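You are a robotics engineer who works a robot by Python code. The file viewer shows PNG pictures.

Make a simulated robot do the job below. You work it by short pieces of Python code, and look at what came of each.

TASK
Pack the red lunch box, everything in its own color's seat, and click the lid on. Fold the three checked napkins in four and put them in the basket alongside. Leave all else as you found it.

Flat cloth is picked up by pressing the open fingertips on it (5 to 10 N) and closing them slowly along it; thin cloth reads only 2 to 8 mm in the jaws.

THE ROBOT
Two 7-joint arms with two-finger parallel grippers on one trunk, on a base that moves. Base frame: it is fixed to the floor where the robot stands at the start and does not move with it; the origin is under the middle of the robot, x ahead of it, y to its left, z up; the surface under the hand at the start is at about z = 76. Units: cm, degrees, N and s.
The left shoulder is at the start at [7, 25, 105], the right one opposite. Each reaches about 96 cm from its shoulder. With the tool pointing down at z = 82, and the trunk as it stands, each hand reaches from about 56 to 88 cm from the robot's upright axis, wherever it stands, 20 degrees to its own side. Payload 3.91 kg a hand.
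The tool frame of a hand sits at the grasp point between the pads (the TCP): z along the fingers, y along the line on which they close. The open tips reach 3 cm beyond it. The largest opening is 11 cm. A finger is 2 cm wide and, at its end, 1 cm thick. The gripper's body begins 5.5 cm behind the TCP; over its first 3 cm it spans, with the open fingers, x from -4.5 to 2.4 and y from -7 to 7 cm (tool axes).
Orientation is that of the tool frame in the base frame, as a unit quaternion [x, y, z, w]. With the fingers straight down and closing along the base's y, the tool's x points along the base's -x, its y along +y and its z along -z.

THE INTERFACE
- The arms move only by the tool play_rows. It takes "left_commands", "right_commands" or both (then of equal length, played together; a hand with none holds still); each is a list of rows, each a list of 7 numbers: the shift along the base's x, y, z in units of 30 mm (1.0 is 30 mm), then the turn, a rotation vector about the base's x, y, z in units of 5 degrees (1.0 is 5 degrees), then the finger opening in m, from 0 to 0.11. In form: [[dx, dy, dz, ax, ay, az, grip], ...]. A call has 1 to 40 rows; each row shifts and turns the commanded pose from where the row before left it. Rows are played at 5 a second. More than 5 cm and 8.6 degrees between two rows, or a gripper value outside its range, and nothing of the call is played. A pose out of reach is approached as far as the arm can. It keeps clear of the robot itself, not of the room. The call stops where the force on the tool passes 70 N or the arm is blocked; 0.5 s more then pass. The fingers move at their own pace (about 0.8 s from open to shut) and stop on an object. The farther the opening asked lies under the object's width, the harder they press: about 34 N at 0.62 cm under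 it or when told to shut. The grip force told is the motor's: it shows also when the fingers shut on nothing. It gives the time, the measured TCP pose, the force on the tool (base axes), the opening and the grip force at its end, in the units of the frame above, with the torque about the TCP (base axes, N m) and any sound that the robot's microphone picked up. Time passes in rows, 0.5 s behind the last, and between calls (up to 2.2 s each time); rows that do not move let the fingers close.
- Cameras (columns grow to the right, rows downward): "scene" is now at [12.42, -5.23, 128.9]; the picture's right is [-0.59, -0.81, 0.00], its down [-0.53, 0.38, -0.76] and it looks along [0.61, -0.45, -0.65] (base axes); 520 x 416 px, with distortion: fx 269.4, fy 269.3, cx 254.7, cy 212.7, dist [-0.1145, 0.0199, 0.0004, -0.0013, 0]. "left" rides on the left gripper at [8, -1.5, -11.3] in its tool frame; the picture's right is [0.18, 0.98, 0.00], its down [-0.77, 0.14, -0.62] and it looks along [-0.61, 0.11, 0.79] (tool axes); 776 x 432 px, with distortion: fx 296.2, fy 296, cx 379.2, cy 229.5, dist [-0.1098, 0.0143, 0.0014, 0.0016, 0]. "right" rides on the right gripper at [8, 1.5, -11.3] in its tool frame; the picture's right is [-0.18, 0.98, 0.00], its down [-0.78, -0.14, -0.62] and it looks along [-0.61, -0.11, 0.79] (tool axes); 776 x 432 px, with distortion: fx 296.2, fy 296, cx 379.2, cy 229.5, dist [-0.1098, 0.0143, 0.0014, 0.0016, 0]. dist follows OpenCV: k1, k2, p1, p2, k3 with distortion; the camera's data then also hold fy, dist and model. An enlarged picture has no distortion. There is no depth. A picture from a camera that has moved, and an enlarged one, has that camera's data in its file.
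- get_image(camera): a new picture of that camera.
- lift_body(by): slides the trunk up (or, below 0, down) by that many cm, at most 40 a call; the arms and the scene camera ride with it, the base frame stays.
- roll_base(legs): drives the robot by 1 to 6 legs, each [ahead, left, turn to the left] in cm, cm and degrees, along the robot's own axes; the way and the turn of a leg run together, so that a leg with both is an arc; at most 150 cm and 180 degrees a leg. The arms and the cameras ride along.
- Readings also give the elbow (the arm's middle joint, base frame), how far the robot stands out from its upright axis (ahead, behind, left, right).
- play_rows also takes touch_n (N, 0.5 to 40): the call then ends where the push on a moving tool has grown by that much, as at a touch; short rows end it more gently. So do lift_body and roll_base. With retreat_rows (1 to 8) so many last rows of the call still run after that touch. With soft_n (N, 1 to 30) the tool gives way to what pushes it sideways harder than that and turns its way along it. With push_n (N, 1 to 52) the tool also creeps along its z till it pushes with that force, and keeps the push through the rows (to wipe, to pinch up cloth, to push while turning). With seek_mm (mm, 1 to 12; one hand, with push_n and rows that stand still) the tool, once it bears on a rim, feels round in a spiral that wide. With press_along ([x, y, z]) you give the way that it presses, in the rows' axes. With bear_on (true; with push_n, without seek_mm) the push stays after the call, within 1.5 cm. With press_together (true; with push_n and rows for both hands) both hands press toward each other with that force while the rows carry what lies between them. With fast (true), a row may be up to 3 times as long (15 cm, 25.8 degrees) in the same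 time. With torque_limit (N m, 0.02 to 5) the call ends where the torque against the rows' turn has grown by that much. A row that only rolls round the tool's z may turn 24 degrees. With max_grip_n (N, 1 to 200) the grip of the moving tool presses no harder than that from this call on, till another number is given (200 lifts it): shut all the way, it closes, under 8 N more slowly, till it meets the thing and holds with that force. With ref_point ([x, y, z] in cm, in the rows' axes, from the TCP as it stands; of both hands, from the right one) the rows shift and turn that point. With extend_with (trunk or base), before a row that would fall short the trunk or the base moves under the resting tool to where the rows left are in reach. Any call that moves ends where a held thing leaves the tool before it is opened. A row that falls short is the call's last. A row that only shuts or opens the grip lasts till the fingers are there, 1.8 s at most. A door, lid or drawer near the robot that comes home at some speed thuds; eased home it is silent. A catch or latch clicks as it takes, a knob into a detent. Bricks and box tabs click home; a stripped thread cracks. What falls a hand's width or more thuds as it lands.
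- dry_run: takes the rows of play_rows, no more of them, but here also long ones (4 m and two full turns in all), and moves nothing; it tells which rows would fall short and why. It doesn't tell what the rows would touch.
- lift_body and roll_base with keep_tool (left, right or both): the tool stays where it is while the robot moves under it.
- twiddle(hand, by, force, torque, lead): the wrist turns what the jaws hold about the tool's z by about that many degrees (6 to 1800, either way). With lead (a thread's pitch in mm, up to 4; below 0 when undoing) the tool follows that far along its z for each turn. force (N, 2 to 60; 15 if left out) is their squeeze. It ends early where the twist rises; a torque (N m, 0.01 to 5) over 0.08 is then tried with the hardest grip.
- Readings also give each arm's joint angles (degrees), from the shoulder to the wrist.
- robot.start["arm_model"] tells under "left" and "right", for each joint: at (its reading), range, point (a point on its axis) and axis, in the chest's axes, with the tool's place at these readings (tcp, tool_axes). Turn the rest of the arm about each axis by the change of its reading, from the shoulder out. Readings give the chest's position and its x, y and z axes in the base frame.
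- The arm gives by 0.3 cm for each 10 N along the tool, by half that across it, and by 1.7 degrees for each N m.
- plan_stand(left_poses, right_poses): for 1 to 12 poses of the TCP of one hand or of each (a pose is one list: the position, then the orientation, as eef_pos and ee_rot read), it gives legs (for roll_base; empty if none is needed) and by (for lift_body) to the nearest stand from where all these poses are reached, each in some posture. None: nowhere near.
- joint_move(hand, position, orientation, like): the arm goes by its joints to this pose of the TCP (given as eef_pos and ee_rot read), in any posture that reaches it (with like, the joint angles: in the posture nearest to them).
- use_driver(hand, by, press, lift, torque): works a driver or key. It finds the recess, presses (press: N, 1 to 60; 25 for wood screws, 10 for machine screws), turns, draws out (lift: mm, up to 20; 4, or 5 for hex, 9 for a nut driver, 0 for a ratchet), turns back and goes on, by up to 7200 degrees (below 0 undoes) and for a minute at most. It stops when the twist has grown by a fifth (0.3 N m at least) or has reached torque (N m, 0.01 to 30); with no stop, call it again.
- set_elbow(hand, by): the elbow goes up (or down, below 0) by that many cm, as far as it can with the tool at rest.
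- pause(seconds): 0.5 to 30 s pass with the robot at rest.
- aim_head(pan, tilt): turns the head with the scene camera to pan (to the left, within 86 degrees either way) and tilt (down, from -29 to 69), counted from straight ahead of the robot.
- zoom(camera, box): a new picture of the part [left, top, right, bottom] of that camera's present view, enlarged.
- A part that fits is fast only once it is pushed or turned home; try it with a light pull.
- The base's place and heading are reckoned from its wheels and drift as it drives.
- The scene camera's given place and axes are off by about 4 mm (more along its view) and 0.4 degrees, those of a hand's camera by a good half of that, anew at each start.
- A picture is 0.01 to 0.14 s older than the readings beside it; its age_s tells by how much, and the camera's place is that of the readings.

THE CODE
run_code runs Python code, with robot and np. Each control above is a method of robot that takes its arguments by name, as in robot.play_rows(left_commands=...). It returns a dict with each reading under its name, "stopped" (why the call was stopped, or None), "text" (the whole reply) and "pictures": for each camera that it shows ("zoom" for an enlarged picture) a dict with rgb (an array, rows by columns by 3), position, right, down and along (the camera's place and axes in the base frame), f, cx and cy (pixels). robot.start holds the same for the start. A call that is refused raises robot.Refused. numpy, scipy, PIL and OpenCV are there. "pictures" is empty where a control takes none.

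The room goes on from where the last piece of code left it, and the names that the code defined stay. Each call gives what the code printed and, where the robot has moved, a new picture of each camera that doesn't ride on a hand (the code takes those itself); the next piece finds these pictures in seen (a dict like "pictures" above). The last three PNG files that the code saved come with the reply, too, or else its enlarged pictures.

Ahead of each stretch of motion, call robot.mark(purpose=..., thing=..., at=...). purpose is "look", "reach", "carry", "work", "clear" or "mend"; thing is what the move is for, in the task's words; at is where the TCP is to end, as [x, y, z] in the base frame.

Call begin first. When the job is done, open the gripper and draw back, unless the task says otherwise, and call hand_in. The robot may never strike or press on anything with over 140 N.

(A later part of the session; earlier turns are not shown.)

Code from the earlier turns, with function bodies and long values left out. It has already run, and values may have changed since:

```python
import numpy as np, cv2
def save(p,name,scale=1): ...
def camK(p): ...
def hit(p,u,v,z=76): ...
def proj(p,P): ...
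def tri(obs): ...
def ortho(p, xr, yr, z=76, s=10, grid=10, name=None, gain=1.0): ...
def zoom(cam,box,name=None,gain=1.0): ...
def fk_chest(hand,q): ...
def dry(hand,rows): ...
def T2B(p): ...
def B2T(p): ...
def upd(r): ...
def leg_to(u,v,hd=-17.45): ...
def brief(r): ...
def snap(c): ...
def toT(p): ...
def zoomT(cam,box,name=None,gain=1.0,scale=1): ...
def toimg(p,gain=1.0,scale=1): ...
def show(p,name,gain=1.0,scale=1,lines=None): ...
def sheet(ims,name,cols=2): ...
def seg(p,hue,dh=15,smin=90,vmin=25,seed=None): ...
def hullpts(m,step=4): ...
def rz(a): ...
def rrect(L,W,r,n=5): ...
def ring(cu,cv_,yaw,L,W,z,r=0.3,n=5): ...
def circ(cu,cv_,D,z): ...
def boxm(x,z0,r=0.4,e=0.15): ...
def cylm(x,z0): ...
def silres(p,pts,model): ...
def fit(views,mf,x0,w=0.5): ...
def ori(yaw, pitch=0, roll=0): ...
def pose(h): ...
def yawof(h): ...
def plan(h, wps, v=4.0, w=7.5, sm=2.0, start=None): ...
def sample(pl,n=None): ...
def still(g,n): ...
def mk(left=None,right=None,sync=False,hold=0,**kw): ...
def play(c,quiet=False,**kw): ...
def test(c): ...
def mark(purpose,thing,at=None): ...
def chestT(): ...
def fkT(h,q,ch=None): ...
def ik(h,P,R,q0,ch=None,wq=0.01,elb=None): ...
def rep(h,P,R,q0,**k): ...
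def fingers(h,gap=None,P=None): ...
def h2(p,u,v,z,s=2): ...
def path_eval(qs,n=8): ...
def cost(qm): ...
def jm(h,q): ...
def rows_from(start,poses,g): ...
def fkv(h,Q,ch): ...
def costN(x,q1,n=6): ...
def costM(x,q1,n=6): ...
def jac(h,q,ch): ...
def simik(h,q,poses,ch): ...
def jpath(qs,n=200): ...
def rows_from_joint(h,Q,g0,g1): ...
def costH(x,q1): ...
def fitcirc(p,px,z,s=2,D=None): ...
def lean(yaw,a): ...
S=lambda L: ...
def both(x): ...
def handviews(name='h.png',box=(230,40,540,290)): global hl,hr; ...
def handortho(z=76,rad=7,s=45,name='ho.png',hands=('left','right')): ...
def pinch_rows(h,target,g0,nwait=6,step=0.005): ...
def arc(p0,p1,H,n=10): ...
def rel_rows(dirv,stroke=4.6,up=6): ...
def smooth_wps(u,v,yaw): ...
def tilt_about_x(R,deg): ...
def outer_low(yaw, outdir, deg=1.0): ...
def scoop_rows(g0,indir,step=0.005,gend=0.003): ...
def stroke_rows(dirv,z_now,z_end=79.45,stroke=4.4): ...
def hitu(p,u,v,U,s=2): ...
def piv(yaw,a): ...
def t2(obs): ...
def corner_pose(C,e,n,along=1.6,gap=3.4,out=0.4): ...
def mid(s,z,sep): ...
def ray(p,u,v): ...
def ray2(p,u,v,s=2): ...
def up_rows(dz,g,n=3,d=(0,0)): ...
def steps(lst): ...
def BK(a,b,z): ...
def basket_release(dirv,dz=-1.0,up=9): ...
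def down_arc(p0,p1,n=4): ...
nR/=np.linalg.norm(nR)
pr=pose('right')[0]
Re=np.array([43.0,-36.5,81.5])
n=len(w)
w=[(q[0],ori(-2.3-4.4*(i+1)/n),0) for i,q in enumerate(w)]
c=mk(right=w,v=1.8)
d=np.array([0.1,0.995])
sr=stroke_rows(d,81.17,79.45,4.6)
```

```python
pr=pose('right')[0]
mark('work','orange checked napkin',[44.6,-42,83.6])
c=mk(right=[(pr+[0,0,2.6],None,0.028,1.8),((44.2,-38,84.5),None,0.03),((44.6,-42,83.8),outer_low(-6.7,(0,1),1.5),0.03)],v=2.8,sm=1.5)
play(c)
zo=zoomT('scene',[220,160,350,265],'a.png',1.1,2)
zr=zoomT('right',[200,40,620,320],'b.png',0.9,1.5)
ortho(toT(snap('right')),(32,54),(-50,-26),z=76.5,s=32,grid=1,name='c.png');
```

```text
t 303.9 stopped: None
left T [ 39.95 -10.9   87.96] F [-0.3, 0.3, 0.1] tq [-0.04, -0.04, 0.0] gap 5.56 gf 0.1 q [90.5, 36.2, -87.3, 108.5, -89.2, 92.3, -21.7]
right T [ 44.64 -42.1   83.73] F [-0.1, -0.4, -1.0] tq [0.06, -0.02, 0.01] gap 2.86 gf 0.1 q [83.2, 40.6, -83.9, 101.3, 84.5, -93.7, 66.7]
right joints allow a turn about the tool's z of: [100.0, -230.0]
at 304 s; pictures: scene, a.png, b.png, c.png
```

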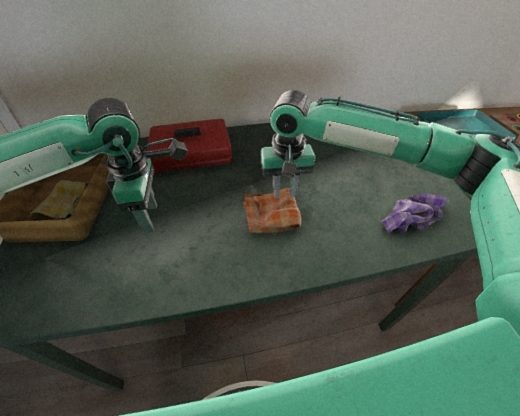

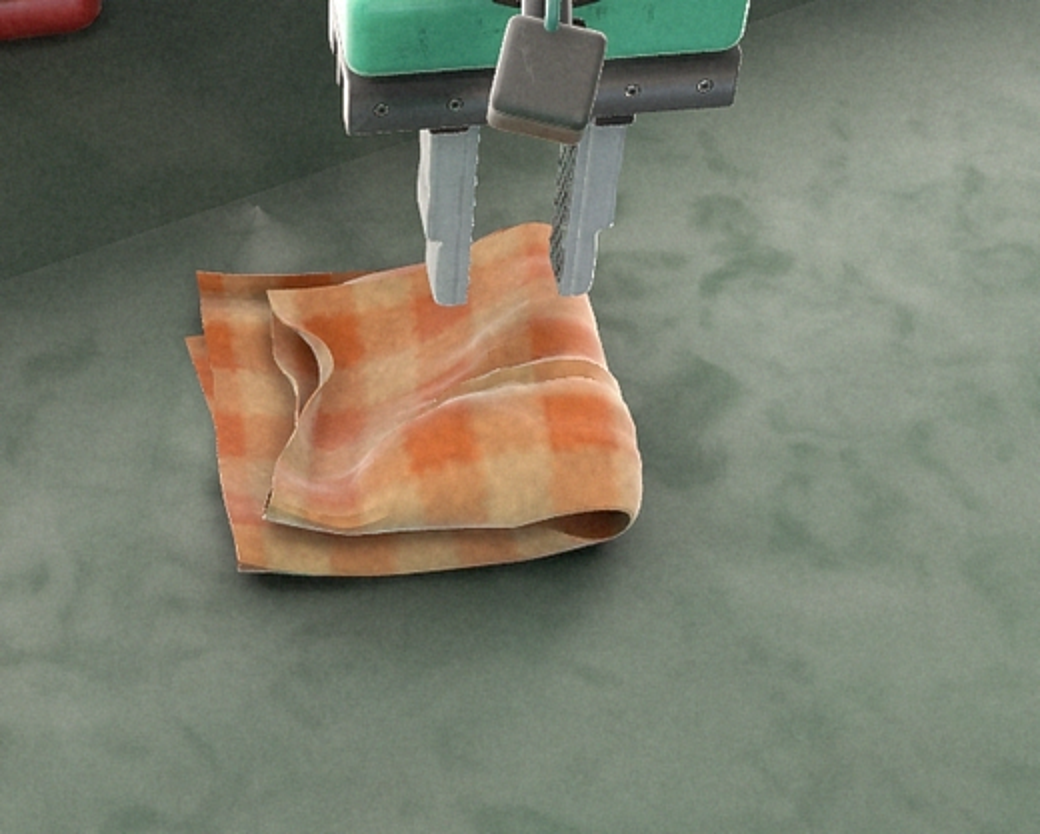

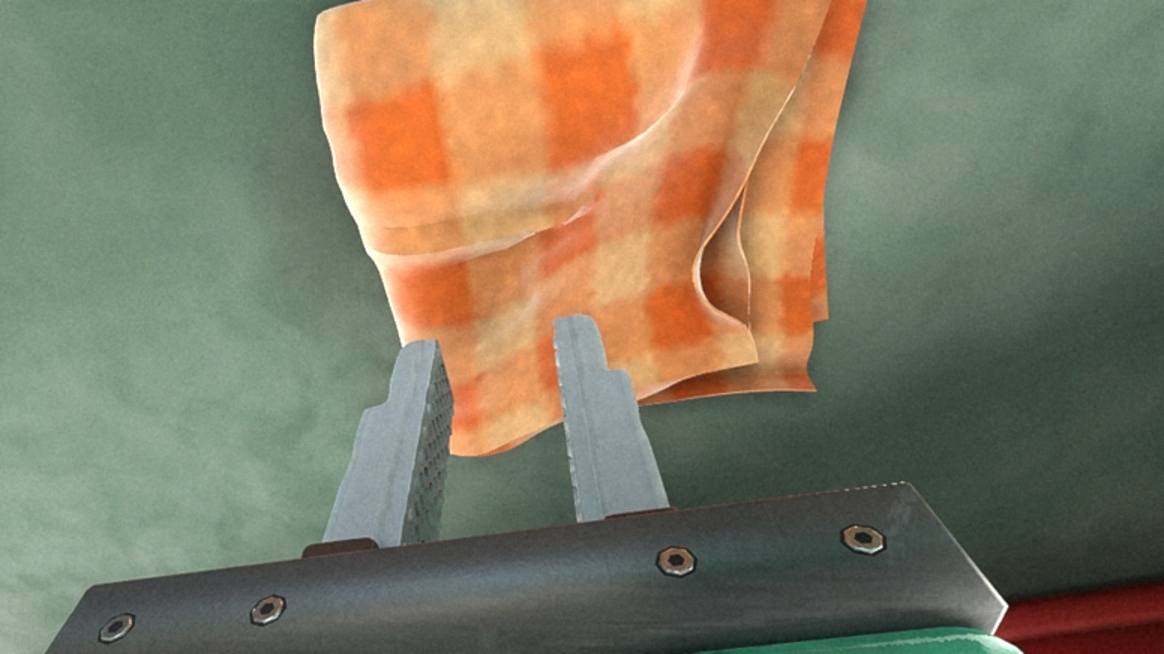

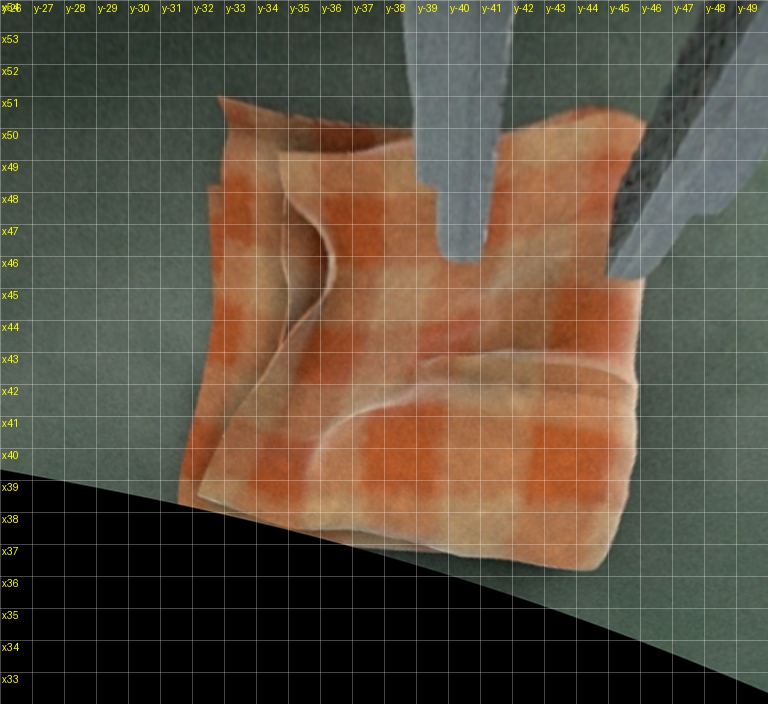

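```python
print('top far corner',t2([(zo,268,291,2),(zr,757,362,1.5)]))
print('bottom far corner',t2([(zo,186,338,2),(zr,828,320,1.5)]))
print('2nd far corner',t2([(zo,196,272,2),(zr,816,391,1.5)]))
print('spine far top',t2([(zo,535,223,2),(zr,470,456,1.5)]))
print('crease',t2([(zo,465,381,2),(zr,590,207,1.5)]))
```

```text
top far corner (array([ 48.42, -35.04,  77.74]), array([0.03, 0.03]))
bottom far corner (array([ 48.71, -32.2 ,  75.79]), array([0.05, 0.05]))
2nd far corner (array([ 50.68, -32.96,  76.92]), array([0.04, 0.04]))
spine far top (array([ 49.28, -44.78,  78.18]), array([0.12, 0.12]))
crease (array([ 41.36, -39.48,  79.91]), array([0.39, 0.39]))
at 304 s; pictures: none, as the robot has not moved
```

```python
d=np.array([0.1,0.995])
L=[(0,-1.6,0.03),(0,-1.1,0.03),(0.4,-0.45,0.03),(0.7,-0.3,0.03),(0.7,-0.25,0.03),(0.6,-0.25,0.03),(0.1,-0.3,0.03),(0,-0.2,0.03),(-0.4,0,0.038),(-0.4,0,0.046),(-0.4,0,0.054),(-0.3,0,0.06),(0,0,0.06)]
R_=steps([(d[0]*s,d[1]*s,z,g) for s,z,g in L])
play({'right_commands':R_})
zo=zoomT('scene',[220,160,350,265],'a.png',1.1,2)
zr=zoomT('right',[200,40,620,320],'b.png',0.9,1.5)
```

```text
t 306.6 stopped: None
left T [ 39.94 -10.9   87.97] F [-0.3, 0.1, 0.2] tq [-0.02, -0.04, 0.0] gap 5.56 gf 0.0 q [90.6, 36.2, -87.3, 108.4, -89.2, 92.4, -21.7]
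right T [ 44.73 -41.05  79.38] F [0.7, 0.0, 0.3] tq [0.07, -0.01, -0.01] gap 5.93 gf 0.1 q [80.3, 39.1, -86.3, 100.0, 81.6, -89.9, 67.2]
right joints allow a turn about the tool's z of: [100.0, -240.0]
at 307 s; pictures: scene, a.png, b.png
```

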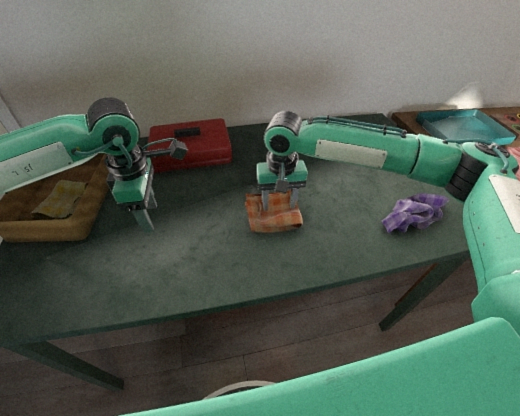

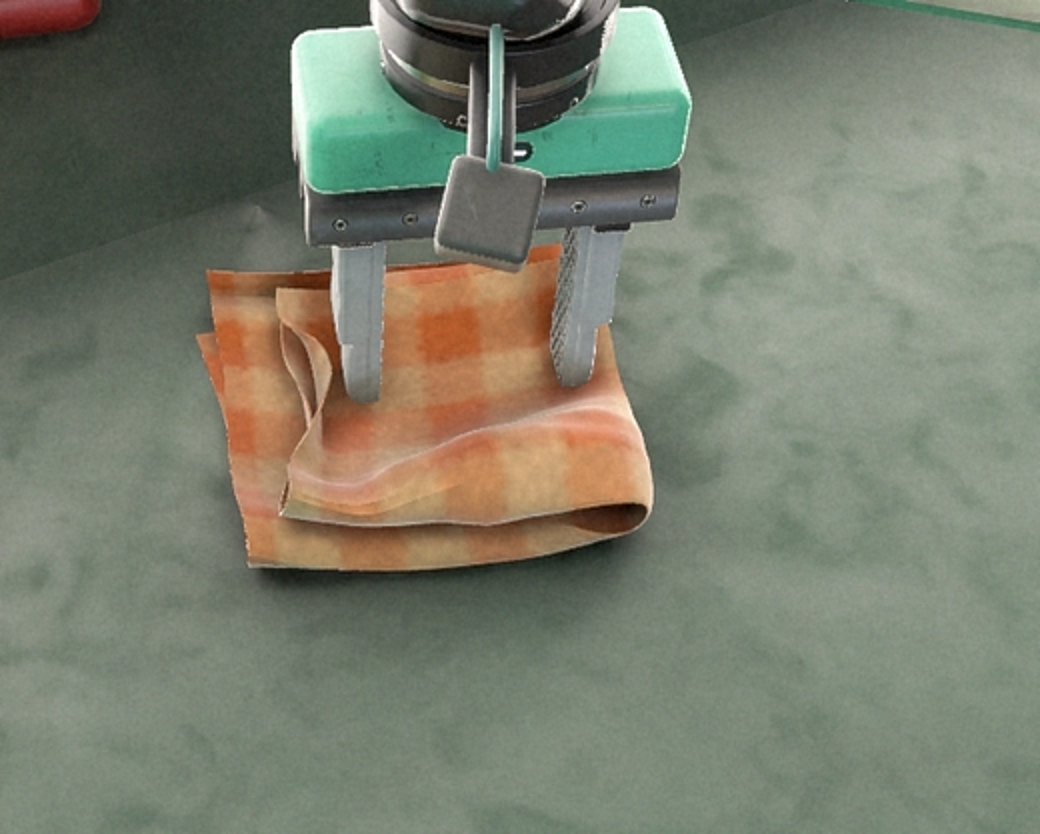

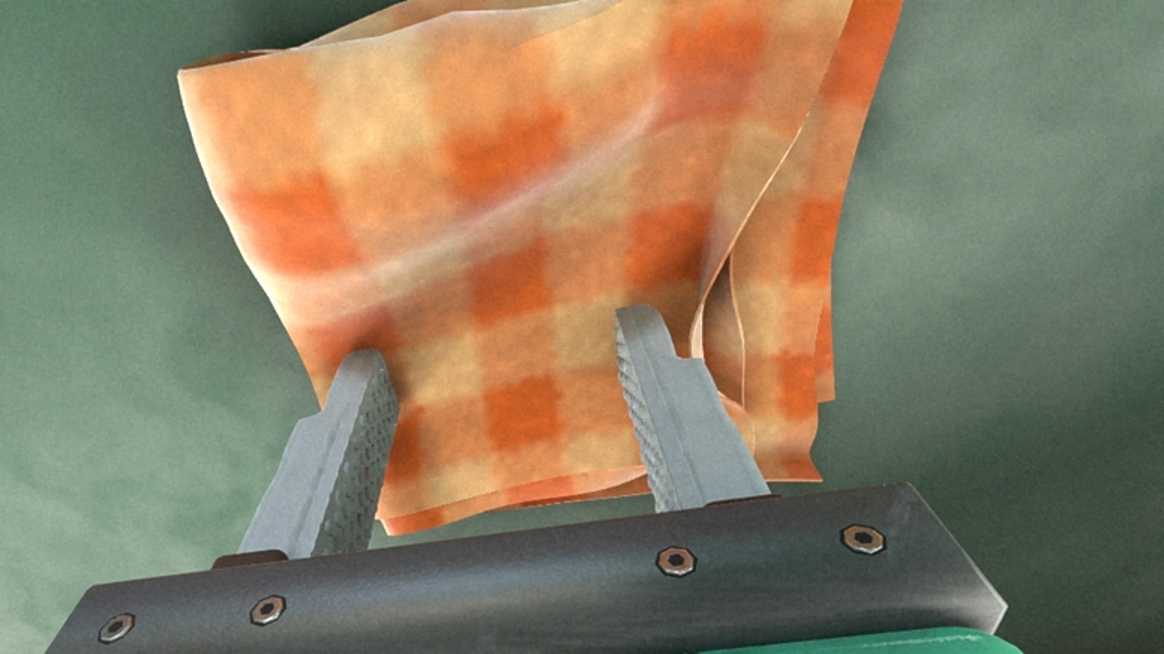

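```python
pr=pose('right')[0]
mark('mend','orange checked napkin',[45.2,-37.2,79.7])
c=mk(right=[(pr+[0,0,3.6],None,0.055,2.0),((45.3,-35.6,83.0),ori(-6.7),0.04),((45.3,-35.4,79.75),None,0.04,1.3)],v=2.8,sm=1.4)
c['right_commands']+=scoop_rows(0.04,(-0.1,-0.995),step=0.007)+still(0,1)
if test(c):
    play(c)
    zo=zoomT('scene',[220,160,350,265],'a.png',1.1,2)
    zr=zoomT('right',[200,40,620,320],'b.png',0.9,1.5)
```

```text
17 rows: every row is in reach
t 310.3 stopped: None
left T [ 39.94 -10.9   87.96] F [-0.2, 0.1, 0.2] tq [-0.02, -0.03, 0.0] gap 5.56 gf 0.0 q [90.6, 36.2, -87.3, 108.5, -89.2, 92.4, -21.7]
right T [ 45.11 -37.26  79.68] F [-0.3, -0.1, -1.4] tq [0.03, -0.05, 0.0] gap 0.21 gf 33.4 q [80.5, 34.7, -86.1, 98.2, 81.8, -89.7, 70.2]
right joints allow a turn about the tool's z of: [100.0, -240.0]
at 310 s; pictures: scene, a.png, b.png
```

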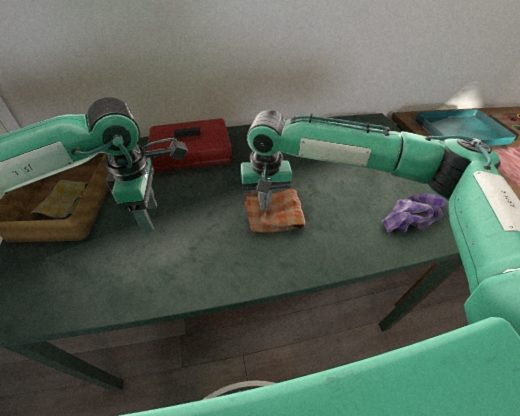

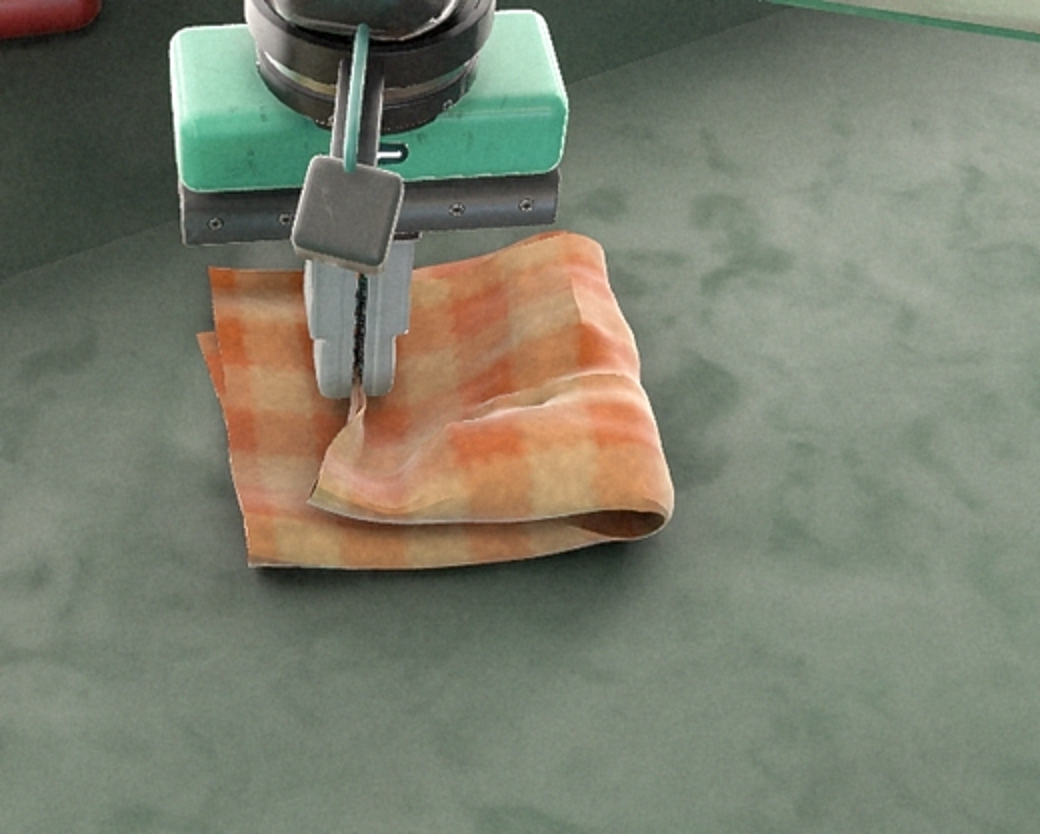

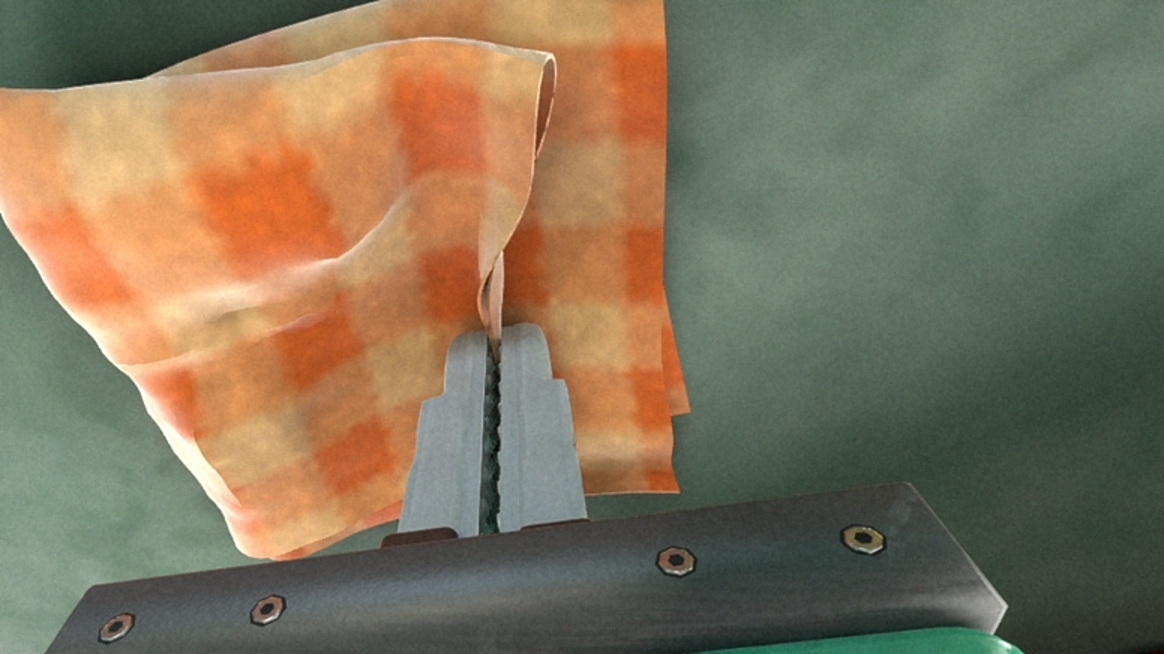

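```python
mark('mend','orange checked napkin',[45.7,-31.8,80.5])
L=[(0.3,0.6),(0.9,0.5),(1.1,0.2),(1.1,0),(1.1,-0.2),(0.7,-0.2),(0.3,-0.1)]
play({'right_commands':steps([(d[0]*s,d[1]*s,z,0) for s,z in L])})
zo=zoomT('scene',[220,160,350,265],'a.png',1.1,2)
zr=zoomT('right',[140,40,560,320],'b.png',0.9,1.5)
```

```text
t 312.0 stopped: None
left T [ 39.94 -10.88  87.96] F [-0.1, 0.3, 0.1] tq [-0.03, -0.02, 0.0] gap 5.56 gf 0.1 q [90.6, 36.2, -87.3, 108.5, -89.2, 92.4, -21.7]
right T [ 45.67 -31.73  80.48] F [0.0, -0.2, -1.3] tq [0.04, 0.0, 0.0] gap 0.21 gf 34.6 q [80.9, 27.4, -85.4, 94.4, 81.7, -91.1, 73.5]
right joints allow a turn about the tool's z of: [100.0, -240.0]
at 312 s; pictures: scene, a.png, b.png
```

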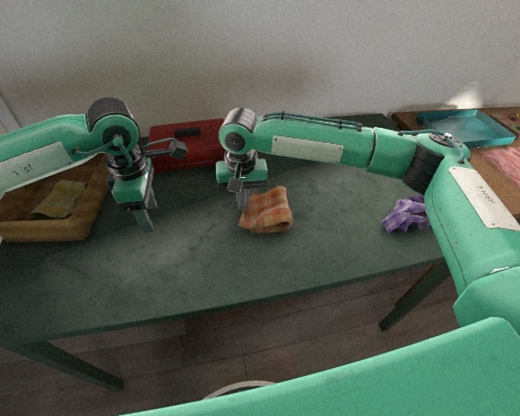

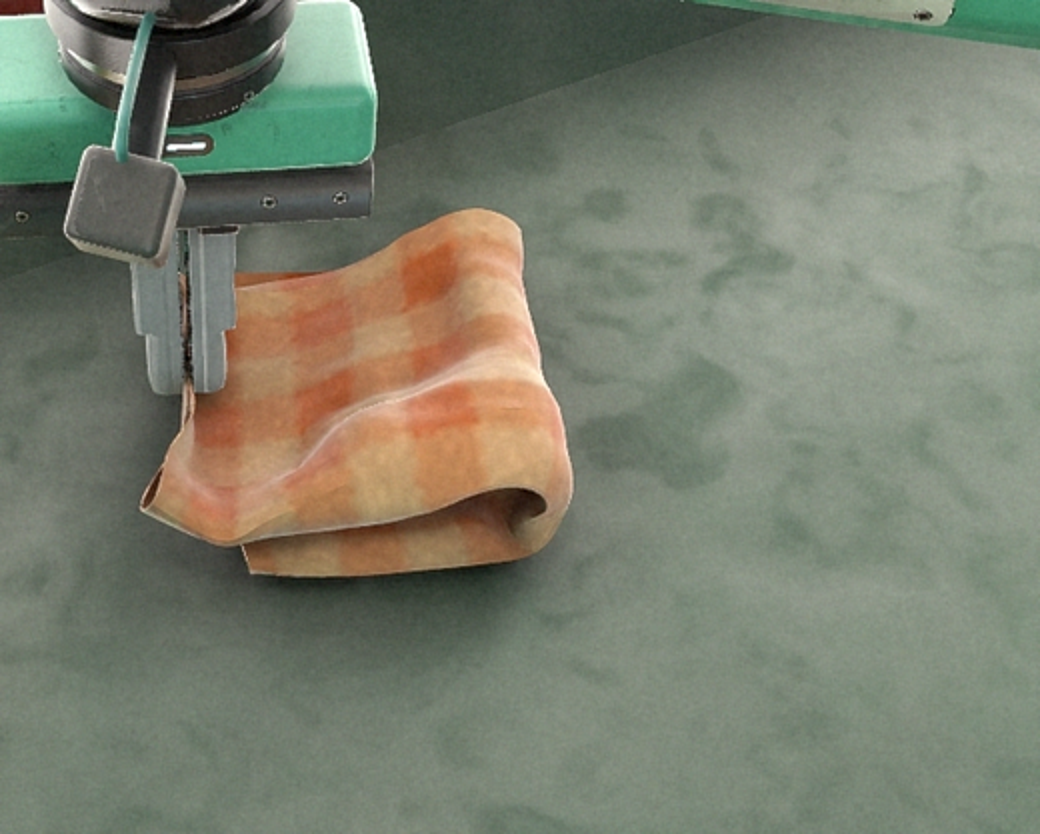

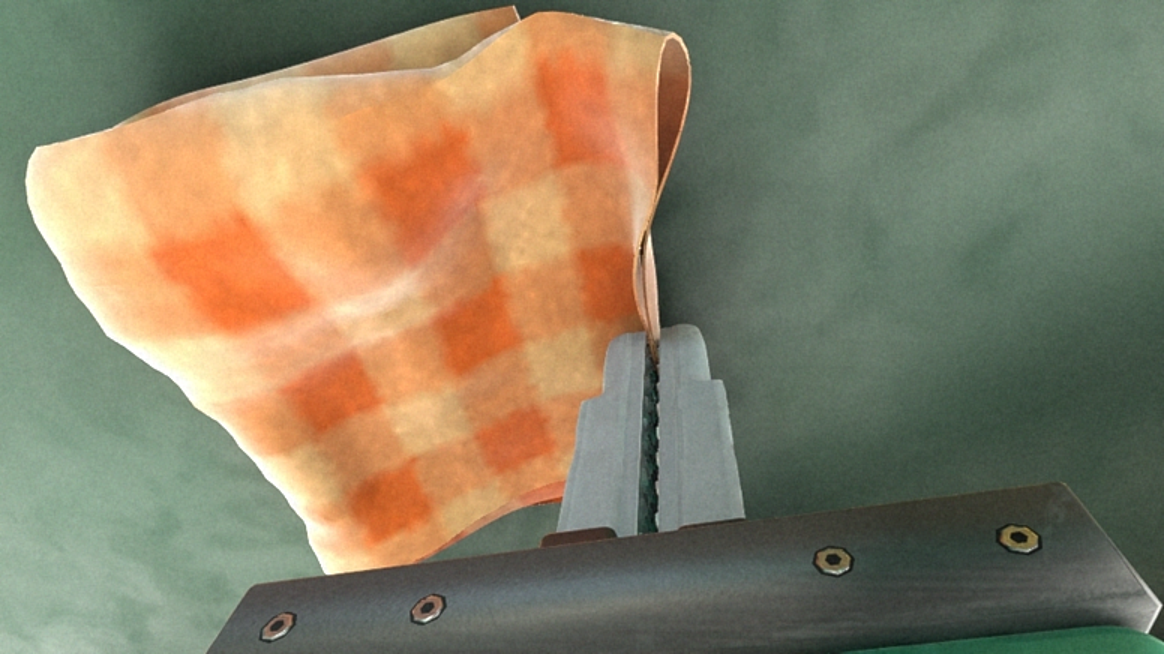

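```python
mark('clear','orange checked napkin',[45.6,-32.7,86.5])
R_=steps([(0,-0.2,0,0.012),(0,-0.5,0.2,0.026),(0,-0.3,1.0,0.034),(0,0,2.2,0.036),(0,0,2.6,0.036)])
play({'right_commands':R_})
zo=zoomT('scene',[220,160,350,265],'a.png',1.1,2)
zr=zoomT('right',[140,40,560,320],'b.png',0.9,1.5)
ortho(toT(snap('right')),(32,54),(-50,-26),z=76.8,s=32,grid=1,name='c.png');
```

```text
t 313.7 stopped: None
left T [ 39.95 -10.88  87.96] F [-0.2, 0.2, 0.1] tq [-0.03, -0.02, 0.0] gap 5.56 gf 0.0 q [90.6, 36.2, -87.3, 108.5, -89.2, 92.3, -21.7]
right T [ 45.66 -32.8   86.45] F [0.0, -0.6, -1.0] tq [0.1, -0.01, 0.0] gap 3.69 gf 0.1 q [85.5, 28.7, -82.9, 95.6, 86.3, -95.4, 73.3]
right joints allow a turn about the tool's z of: [100.0, -240.0]
at 314 s; pictures: scene, a.png, b.png, c.png
```

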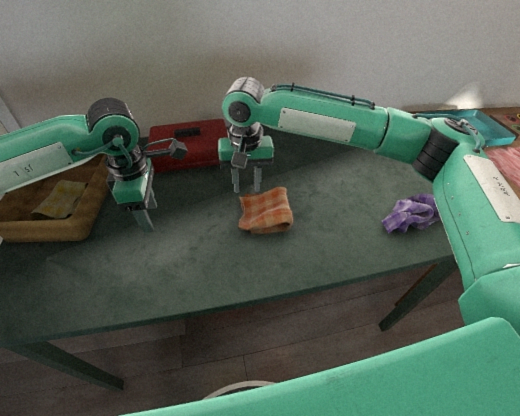

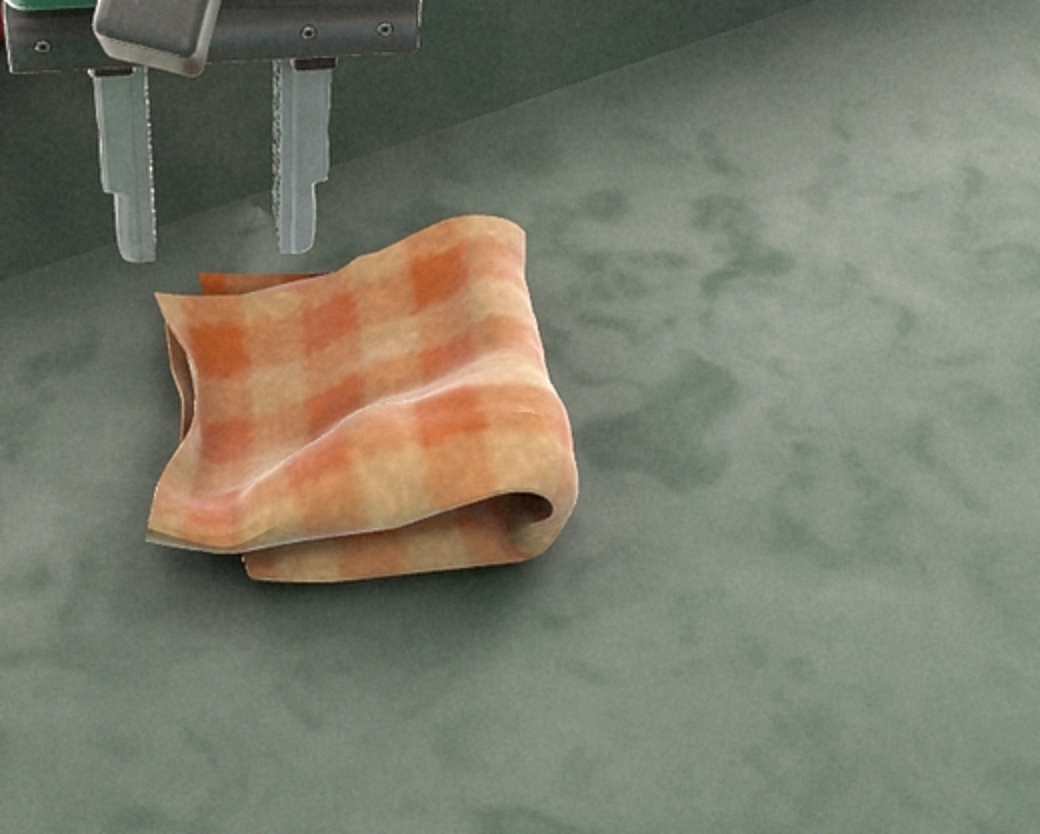

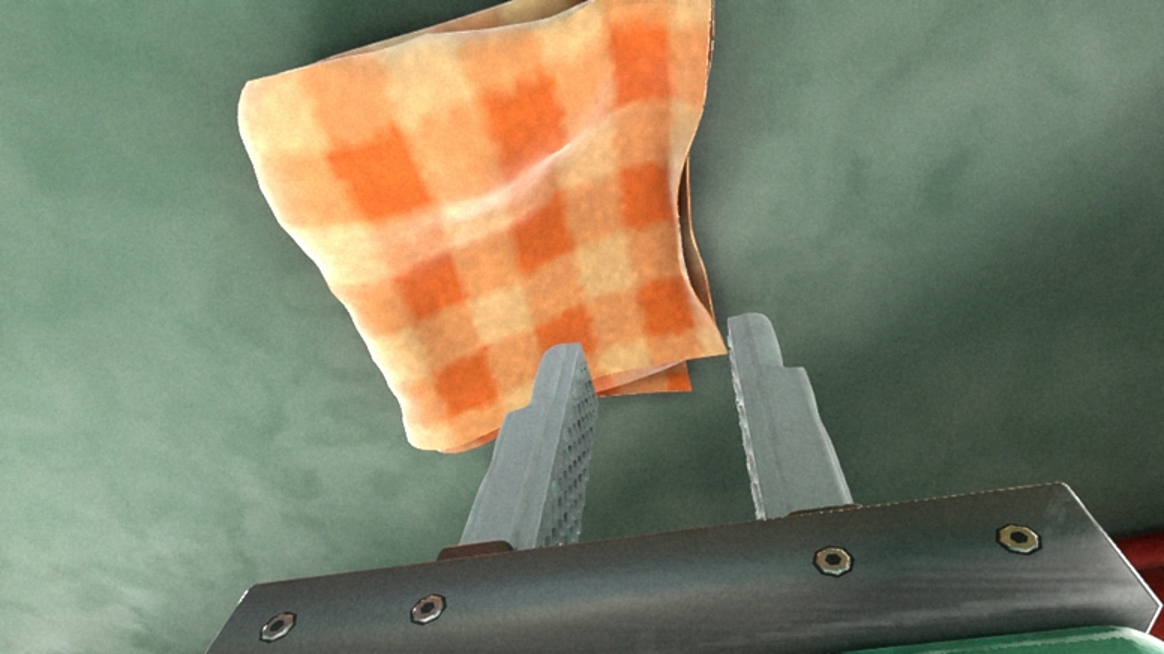

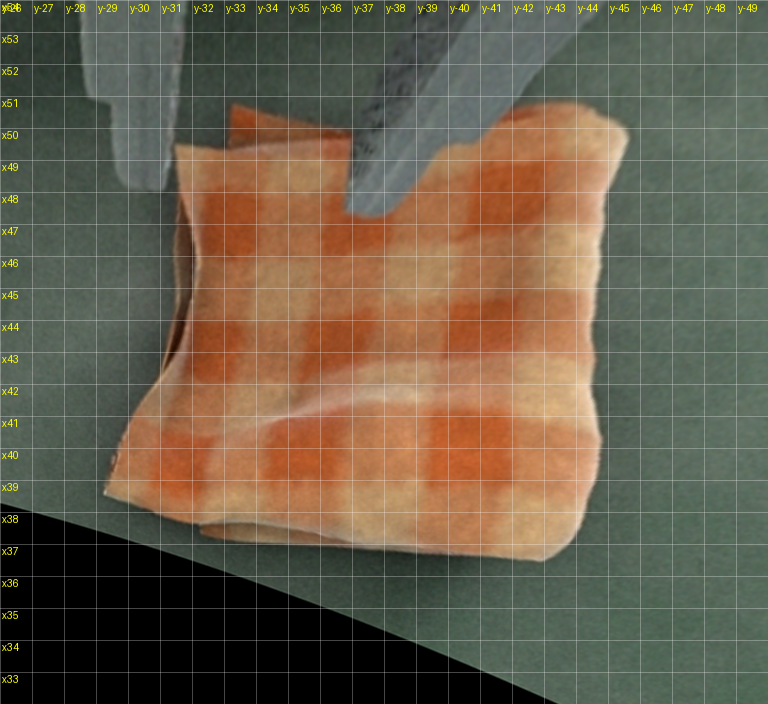

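```python
nI=np.array([0.997,-0.075]); E=np.array([36.8,-37.8]); g0=0.056
cen=E+nI*(g0*100/2-0.5); print(cen)
mark('reach','orange checked napkin',[*cen,85.0])
c=mk(left=[((39.6,-14,88),None,g0,1.0),((39.3,-30,87),None,g0),((*cen,85.0),outer_low(85.7,-nI,1.3),g0,2.5)],right=[((43,-45,90),None,0.036),((35,-74,92),0,0.04)],v=3.4,w=8.3,sync=True)
P=np.cumsum(np.array(c['left_commands'])[:,:3]*3,0)+T2B(pose('left')[0]); Q=np.cumsum(np.array(c['right_commands'])[:,:3]*3,0)+T2B(pose('right')[0])
print(np.linalg.norm(P-Q,axis=1).round(1))
if test(c):
    play(c)
    ortho(toT(snap('left')),(32,54),(-50,-26),z=76.6,s=32,grid=1,name='a.png')
    zl=zoomT('left',[200,0,560,290],'b.png',0.9,1.5)
    pr1=toT(snap('right')); zr1=zoomT('right',[230,20,560,270],'c.png',1.0,1.5)
```

```text
[ 39.0931 -37.9725]
[23.3 24.8 26.9 28.9 30.3 30.9 31.1 31.3 31.6 32.1 33.  34.2 35.5 36.5
 36.9]
15 rows: every row is in reach
t 317.2 stopped: None
left T [ 39.1  -38.07  84.99] F [-0.1, 0.4, 0.1] tq [-0.06, -0.01, 0.01] gap 5.56 gf 0.0 q [88.3, -1.4, -89.6, 82.7, -93.0, 90.1, -9.9]
right T [ 34.94 -74.05  92.01] F [0.1, -0.6, -1.2] tq [0.09, 0.02, 0.01] gap 3.98 gf 0.0 q [83.5, 81.3, -73.6, 106.2, 91.9, -99.5, 25.2]
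left joints allow a turn about the tool's z of: [160.0, -180.0]
right joints allow a turn about the tool's z of: [140.0, -190.0]
at 317 s; pictures: scene, a.png, b.png, c.png
```

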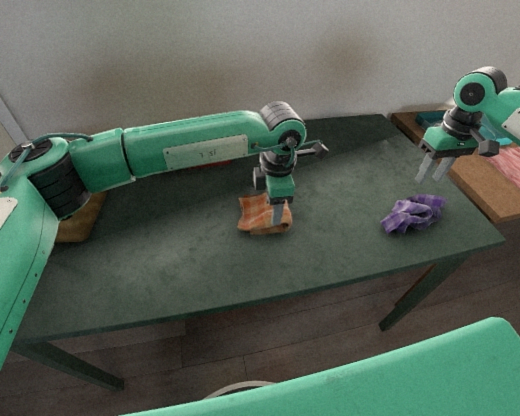

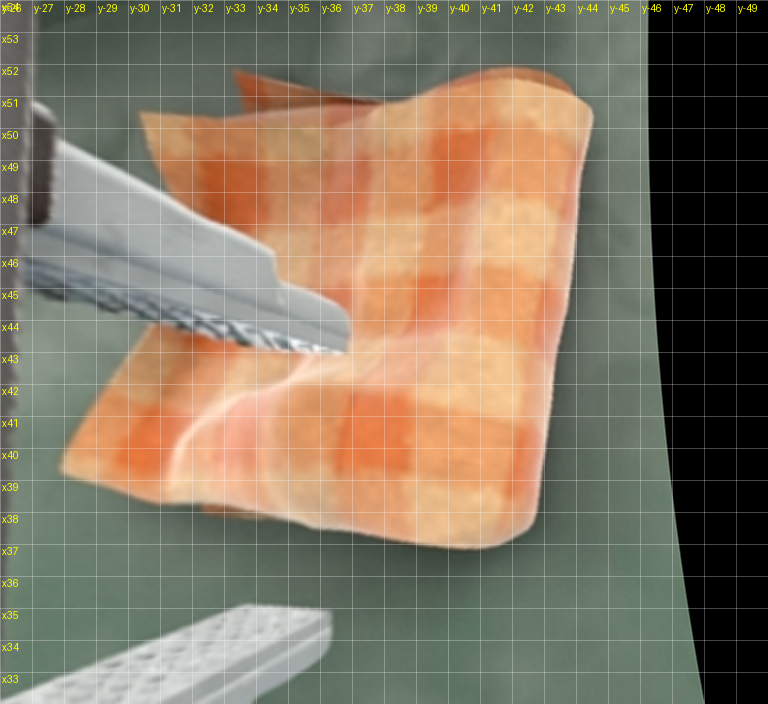

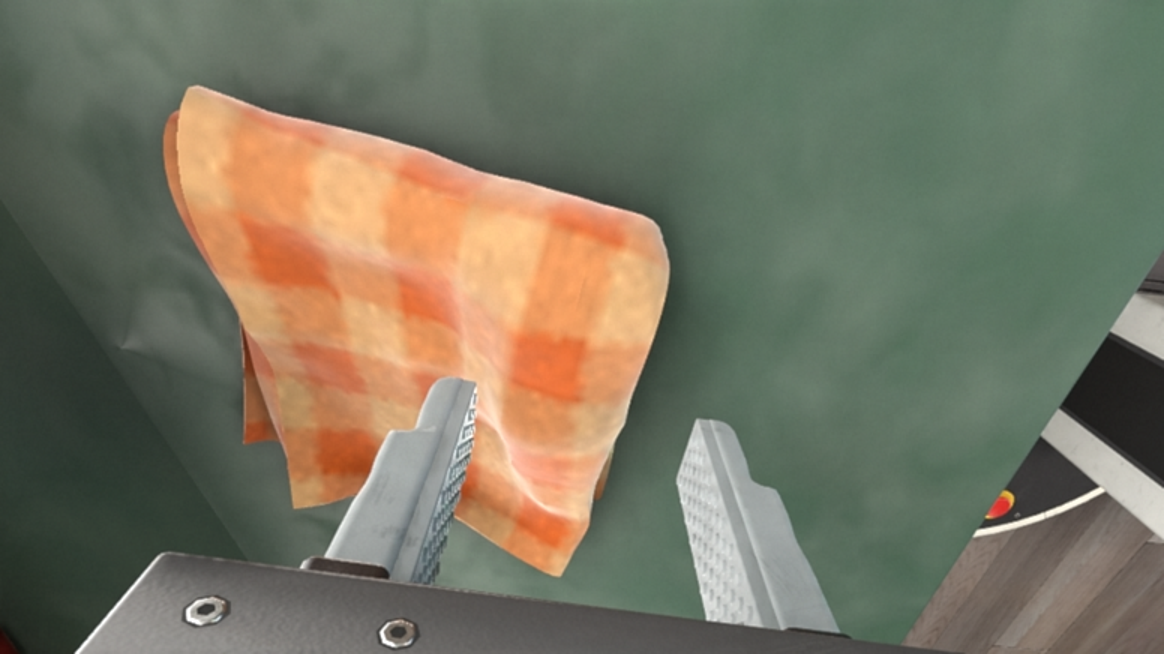

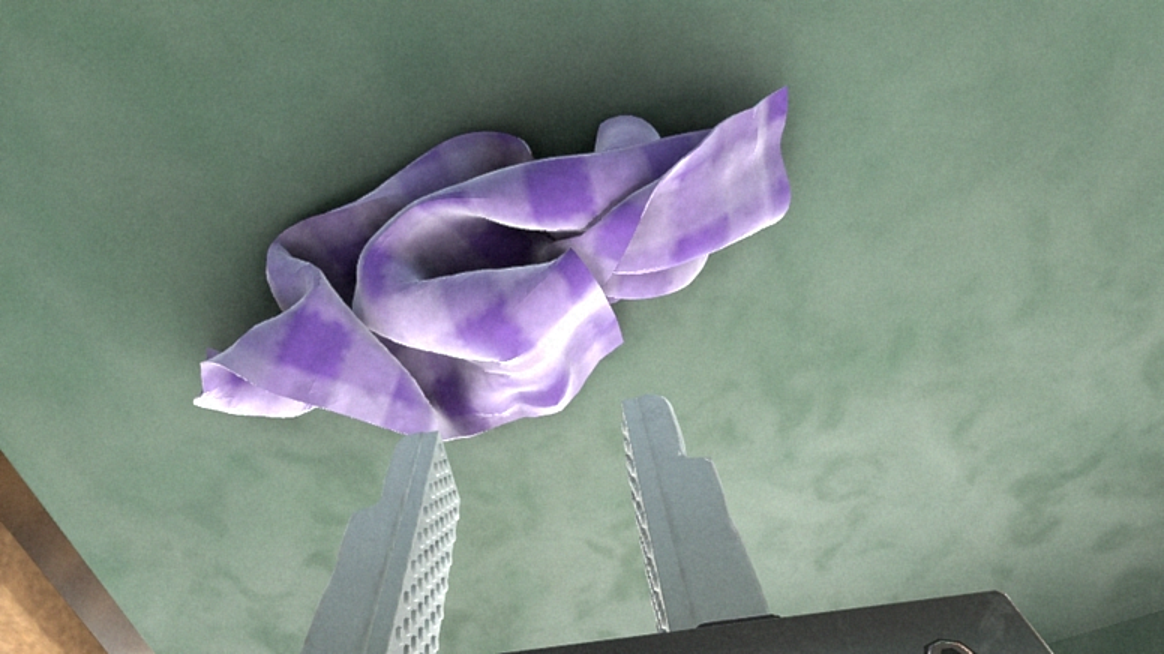

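```python
cen=np.array([39.45,-37.7])
mark('work','orange checked napkin',[42,-37.9,79.3])
c=mk(left=[((*cen,80.6),None,g0,1.7),((*cen,79.55),None,None,0.7)],sm=1.0)
play(c,quiet=True)
play({'left_commands':still(g0,4)+scoop_rows(g0,nI)+still(0,2)},push_n=8)
zl0=zoomT('left',[230,40,560,290])
mark('carry','orange checked napkin',[42.5,-37.9,83.8])
play({'left_commands':steps([(0,0,0.8,0),(0.2,0,1.4,0),(0.2,0,1.5,0),(0.1,0,1.0,0)])})
zo=zoomT('scene',[220,160,350,265],'a.png',1.1,2)
show(zl0,'b.png',0.9,1.2)
zoomT('left',[230,40,560,290],'c.png',0.9,1.2);
```

```text
t 322.8 stopped: None
left T [ 41.98 -37.96  79.27] F [-1.8, 1.6, 8.7] tq [0.02, 0.04, 0.0] gap 0.88 gf 17.7 q [84.2, -2.3, -92.8, 76.5, -96.3, 85.5, -15.1]
right T [ 34.97 -74.08  92.02] F [0.0, -0.8, -1.0] tq [0.13, -0.01, 0.01] gap 3.98 gf 0.0 q [83.4, 81.2, -73.6, 106.0, 91.9, -99.5, 24.7]
left joints allow a turn about the tool's z of: [150.0, -190.0]
t 323.9 stopped: None
left T [ 42.51 -37.97  83.62] F [-0.2, 0.1, 0.0] tq [-0.02, -0.03, 0.0] gap 0.47 gf 3.7 q [87.5, -2.1, -90.4, 76.6, -93.7, 88.5, -15.4]
right T [ 35.02 -74.1   91.99] F [-0.1, -0.7, -1.6] tq [0.12, -0.02, 0.01] gap 3.98 gf 0.1 q [83.4, 81.2, -73.6, 106.1, 91.9, -99.5, 24.7]
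left joints allow a turn about the tool's z of: [150.0, -190.0]
at 324 s; pictures: scene, a.png, b.png, c.png
```

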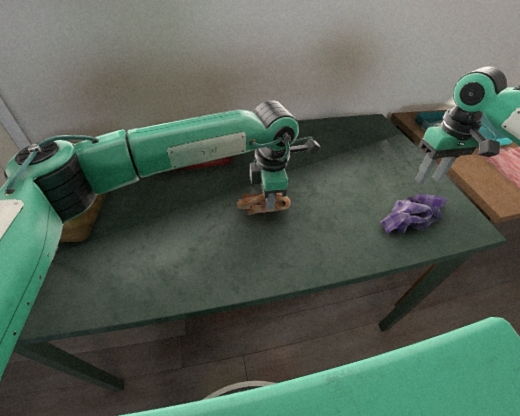

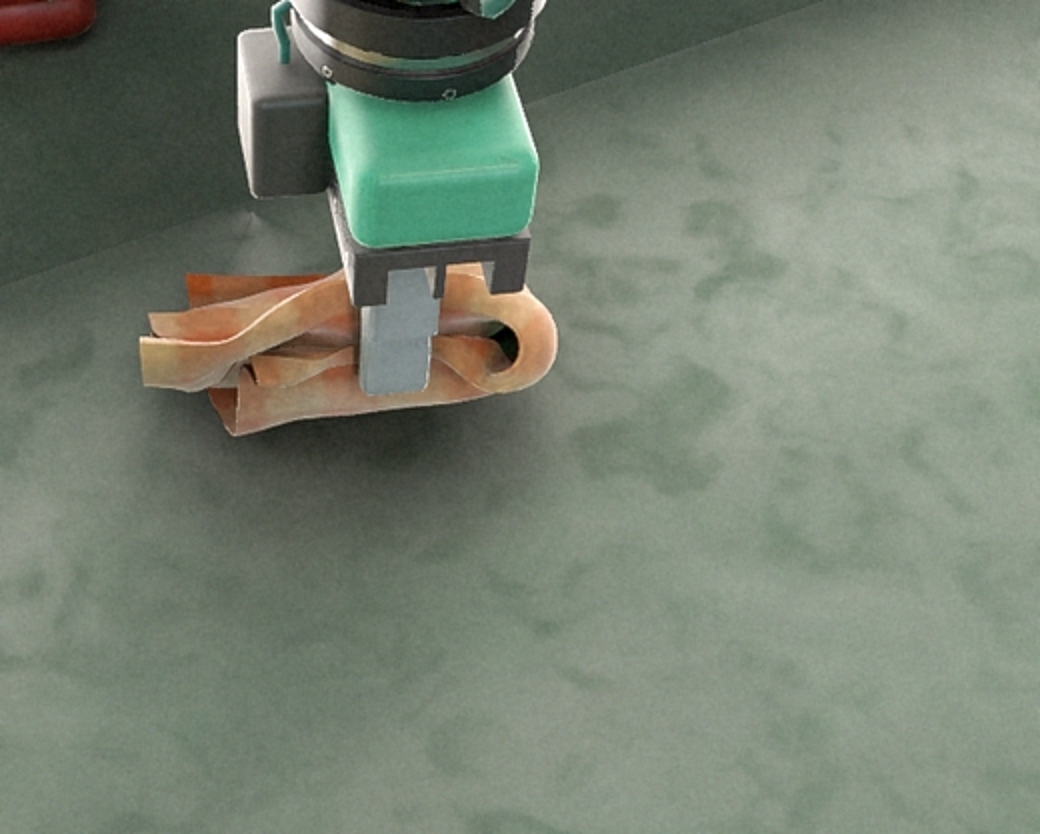

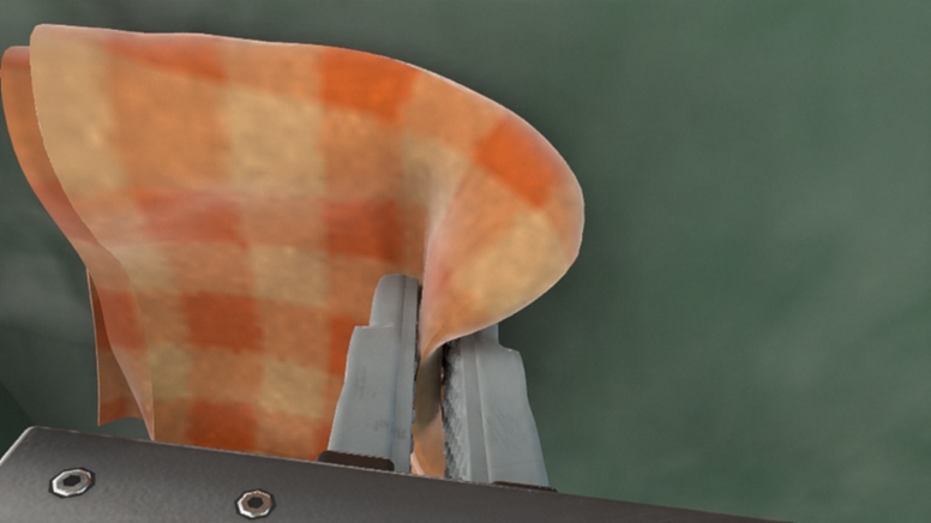

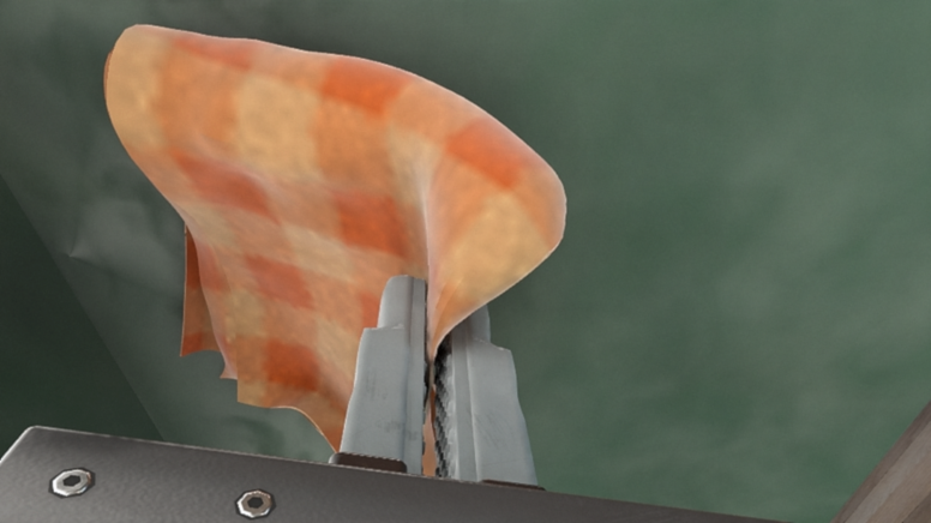

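```python
def bori(pitch,yaw0=81):
    # lean forward along the basket's long axis
    return rz(yaw0-90)@ori(90,pitch)
c=mk(left=[((42.8,-37,89),None,0,2.0),((45,-29,96),ori(85,5),0,2.8),((54,-5,99),bori(12),0,3.4),(BK(5,-3,98.5),bori(17),0,3.2),(BK(7,0,95),bori(17),0,2.0)],sm=2.5)
if test(c):
    mark('carry','orange checked napkin',BK(7,0,95))
    play(c)
    zs=zoomT('scene',[10,115,130,215],'a.png',1.5,2)
    zl=zoomT('left',[150,0,620,300],'b.png',1.2,1.5)
```

```text
26 rows: every row is in reach
t 329.6 stopped: None
left T [68.76 15.2  95.02] F [-0.2, 0.1, -0.2] tq [-0.02, -0.01, 0.0] gap 0.31 gf 34.3 q [93.3, 34.3, -81.4, 47.8, -96.4, 82.5, -85.6]
right T [ 35.   -74.04  92.  ] F [0.2, -0.3, -1.3] tq [0.06, 0.01, 0.0] gap 3.98 gf 0.0 q [83.4, 81.3, -73.6, 106.0, 91.9, -99.4, 24.5]
left joints allow a turn about the tool's z of: [80.0, -260.0]
at 330 s; pictures: scene, a.png, b.png
```

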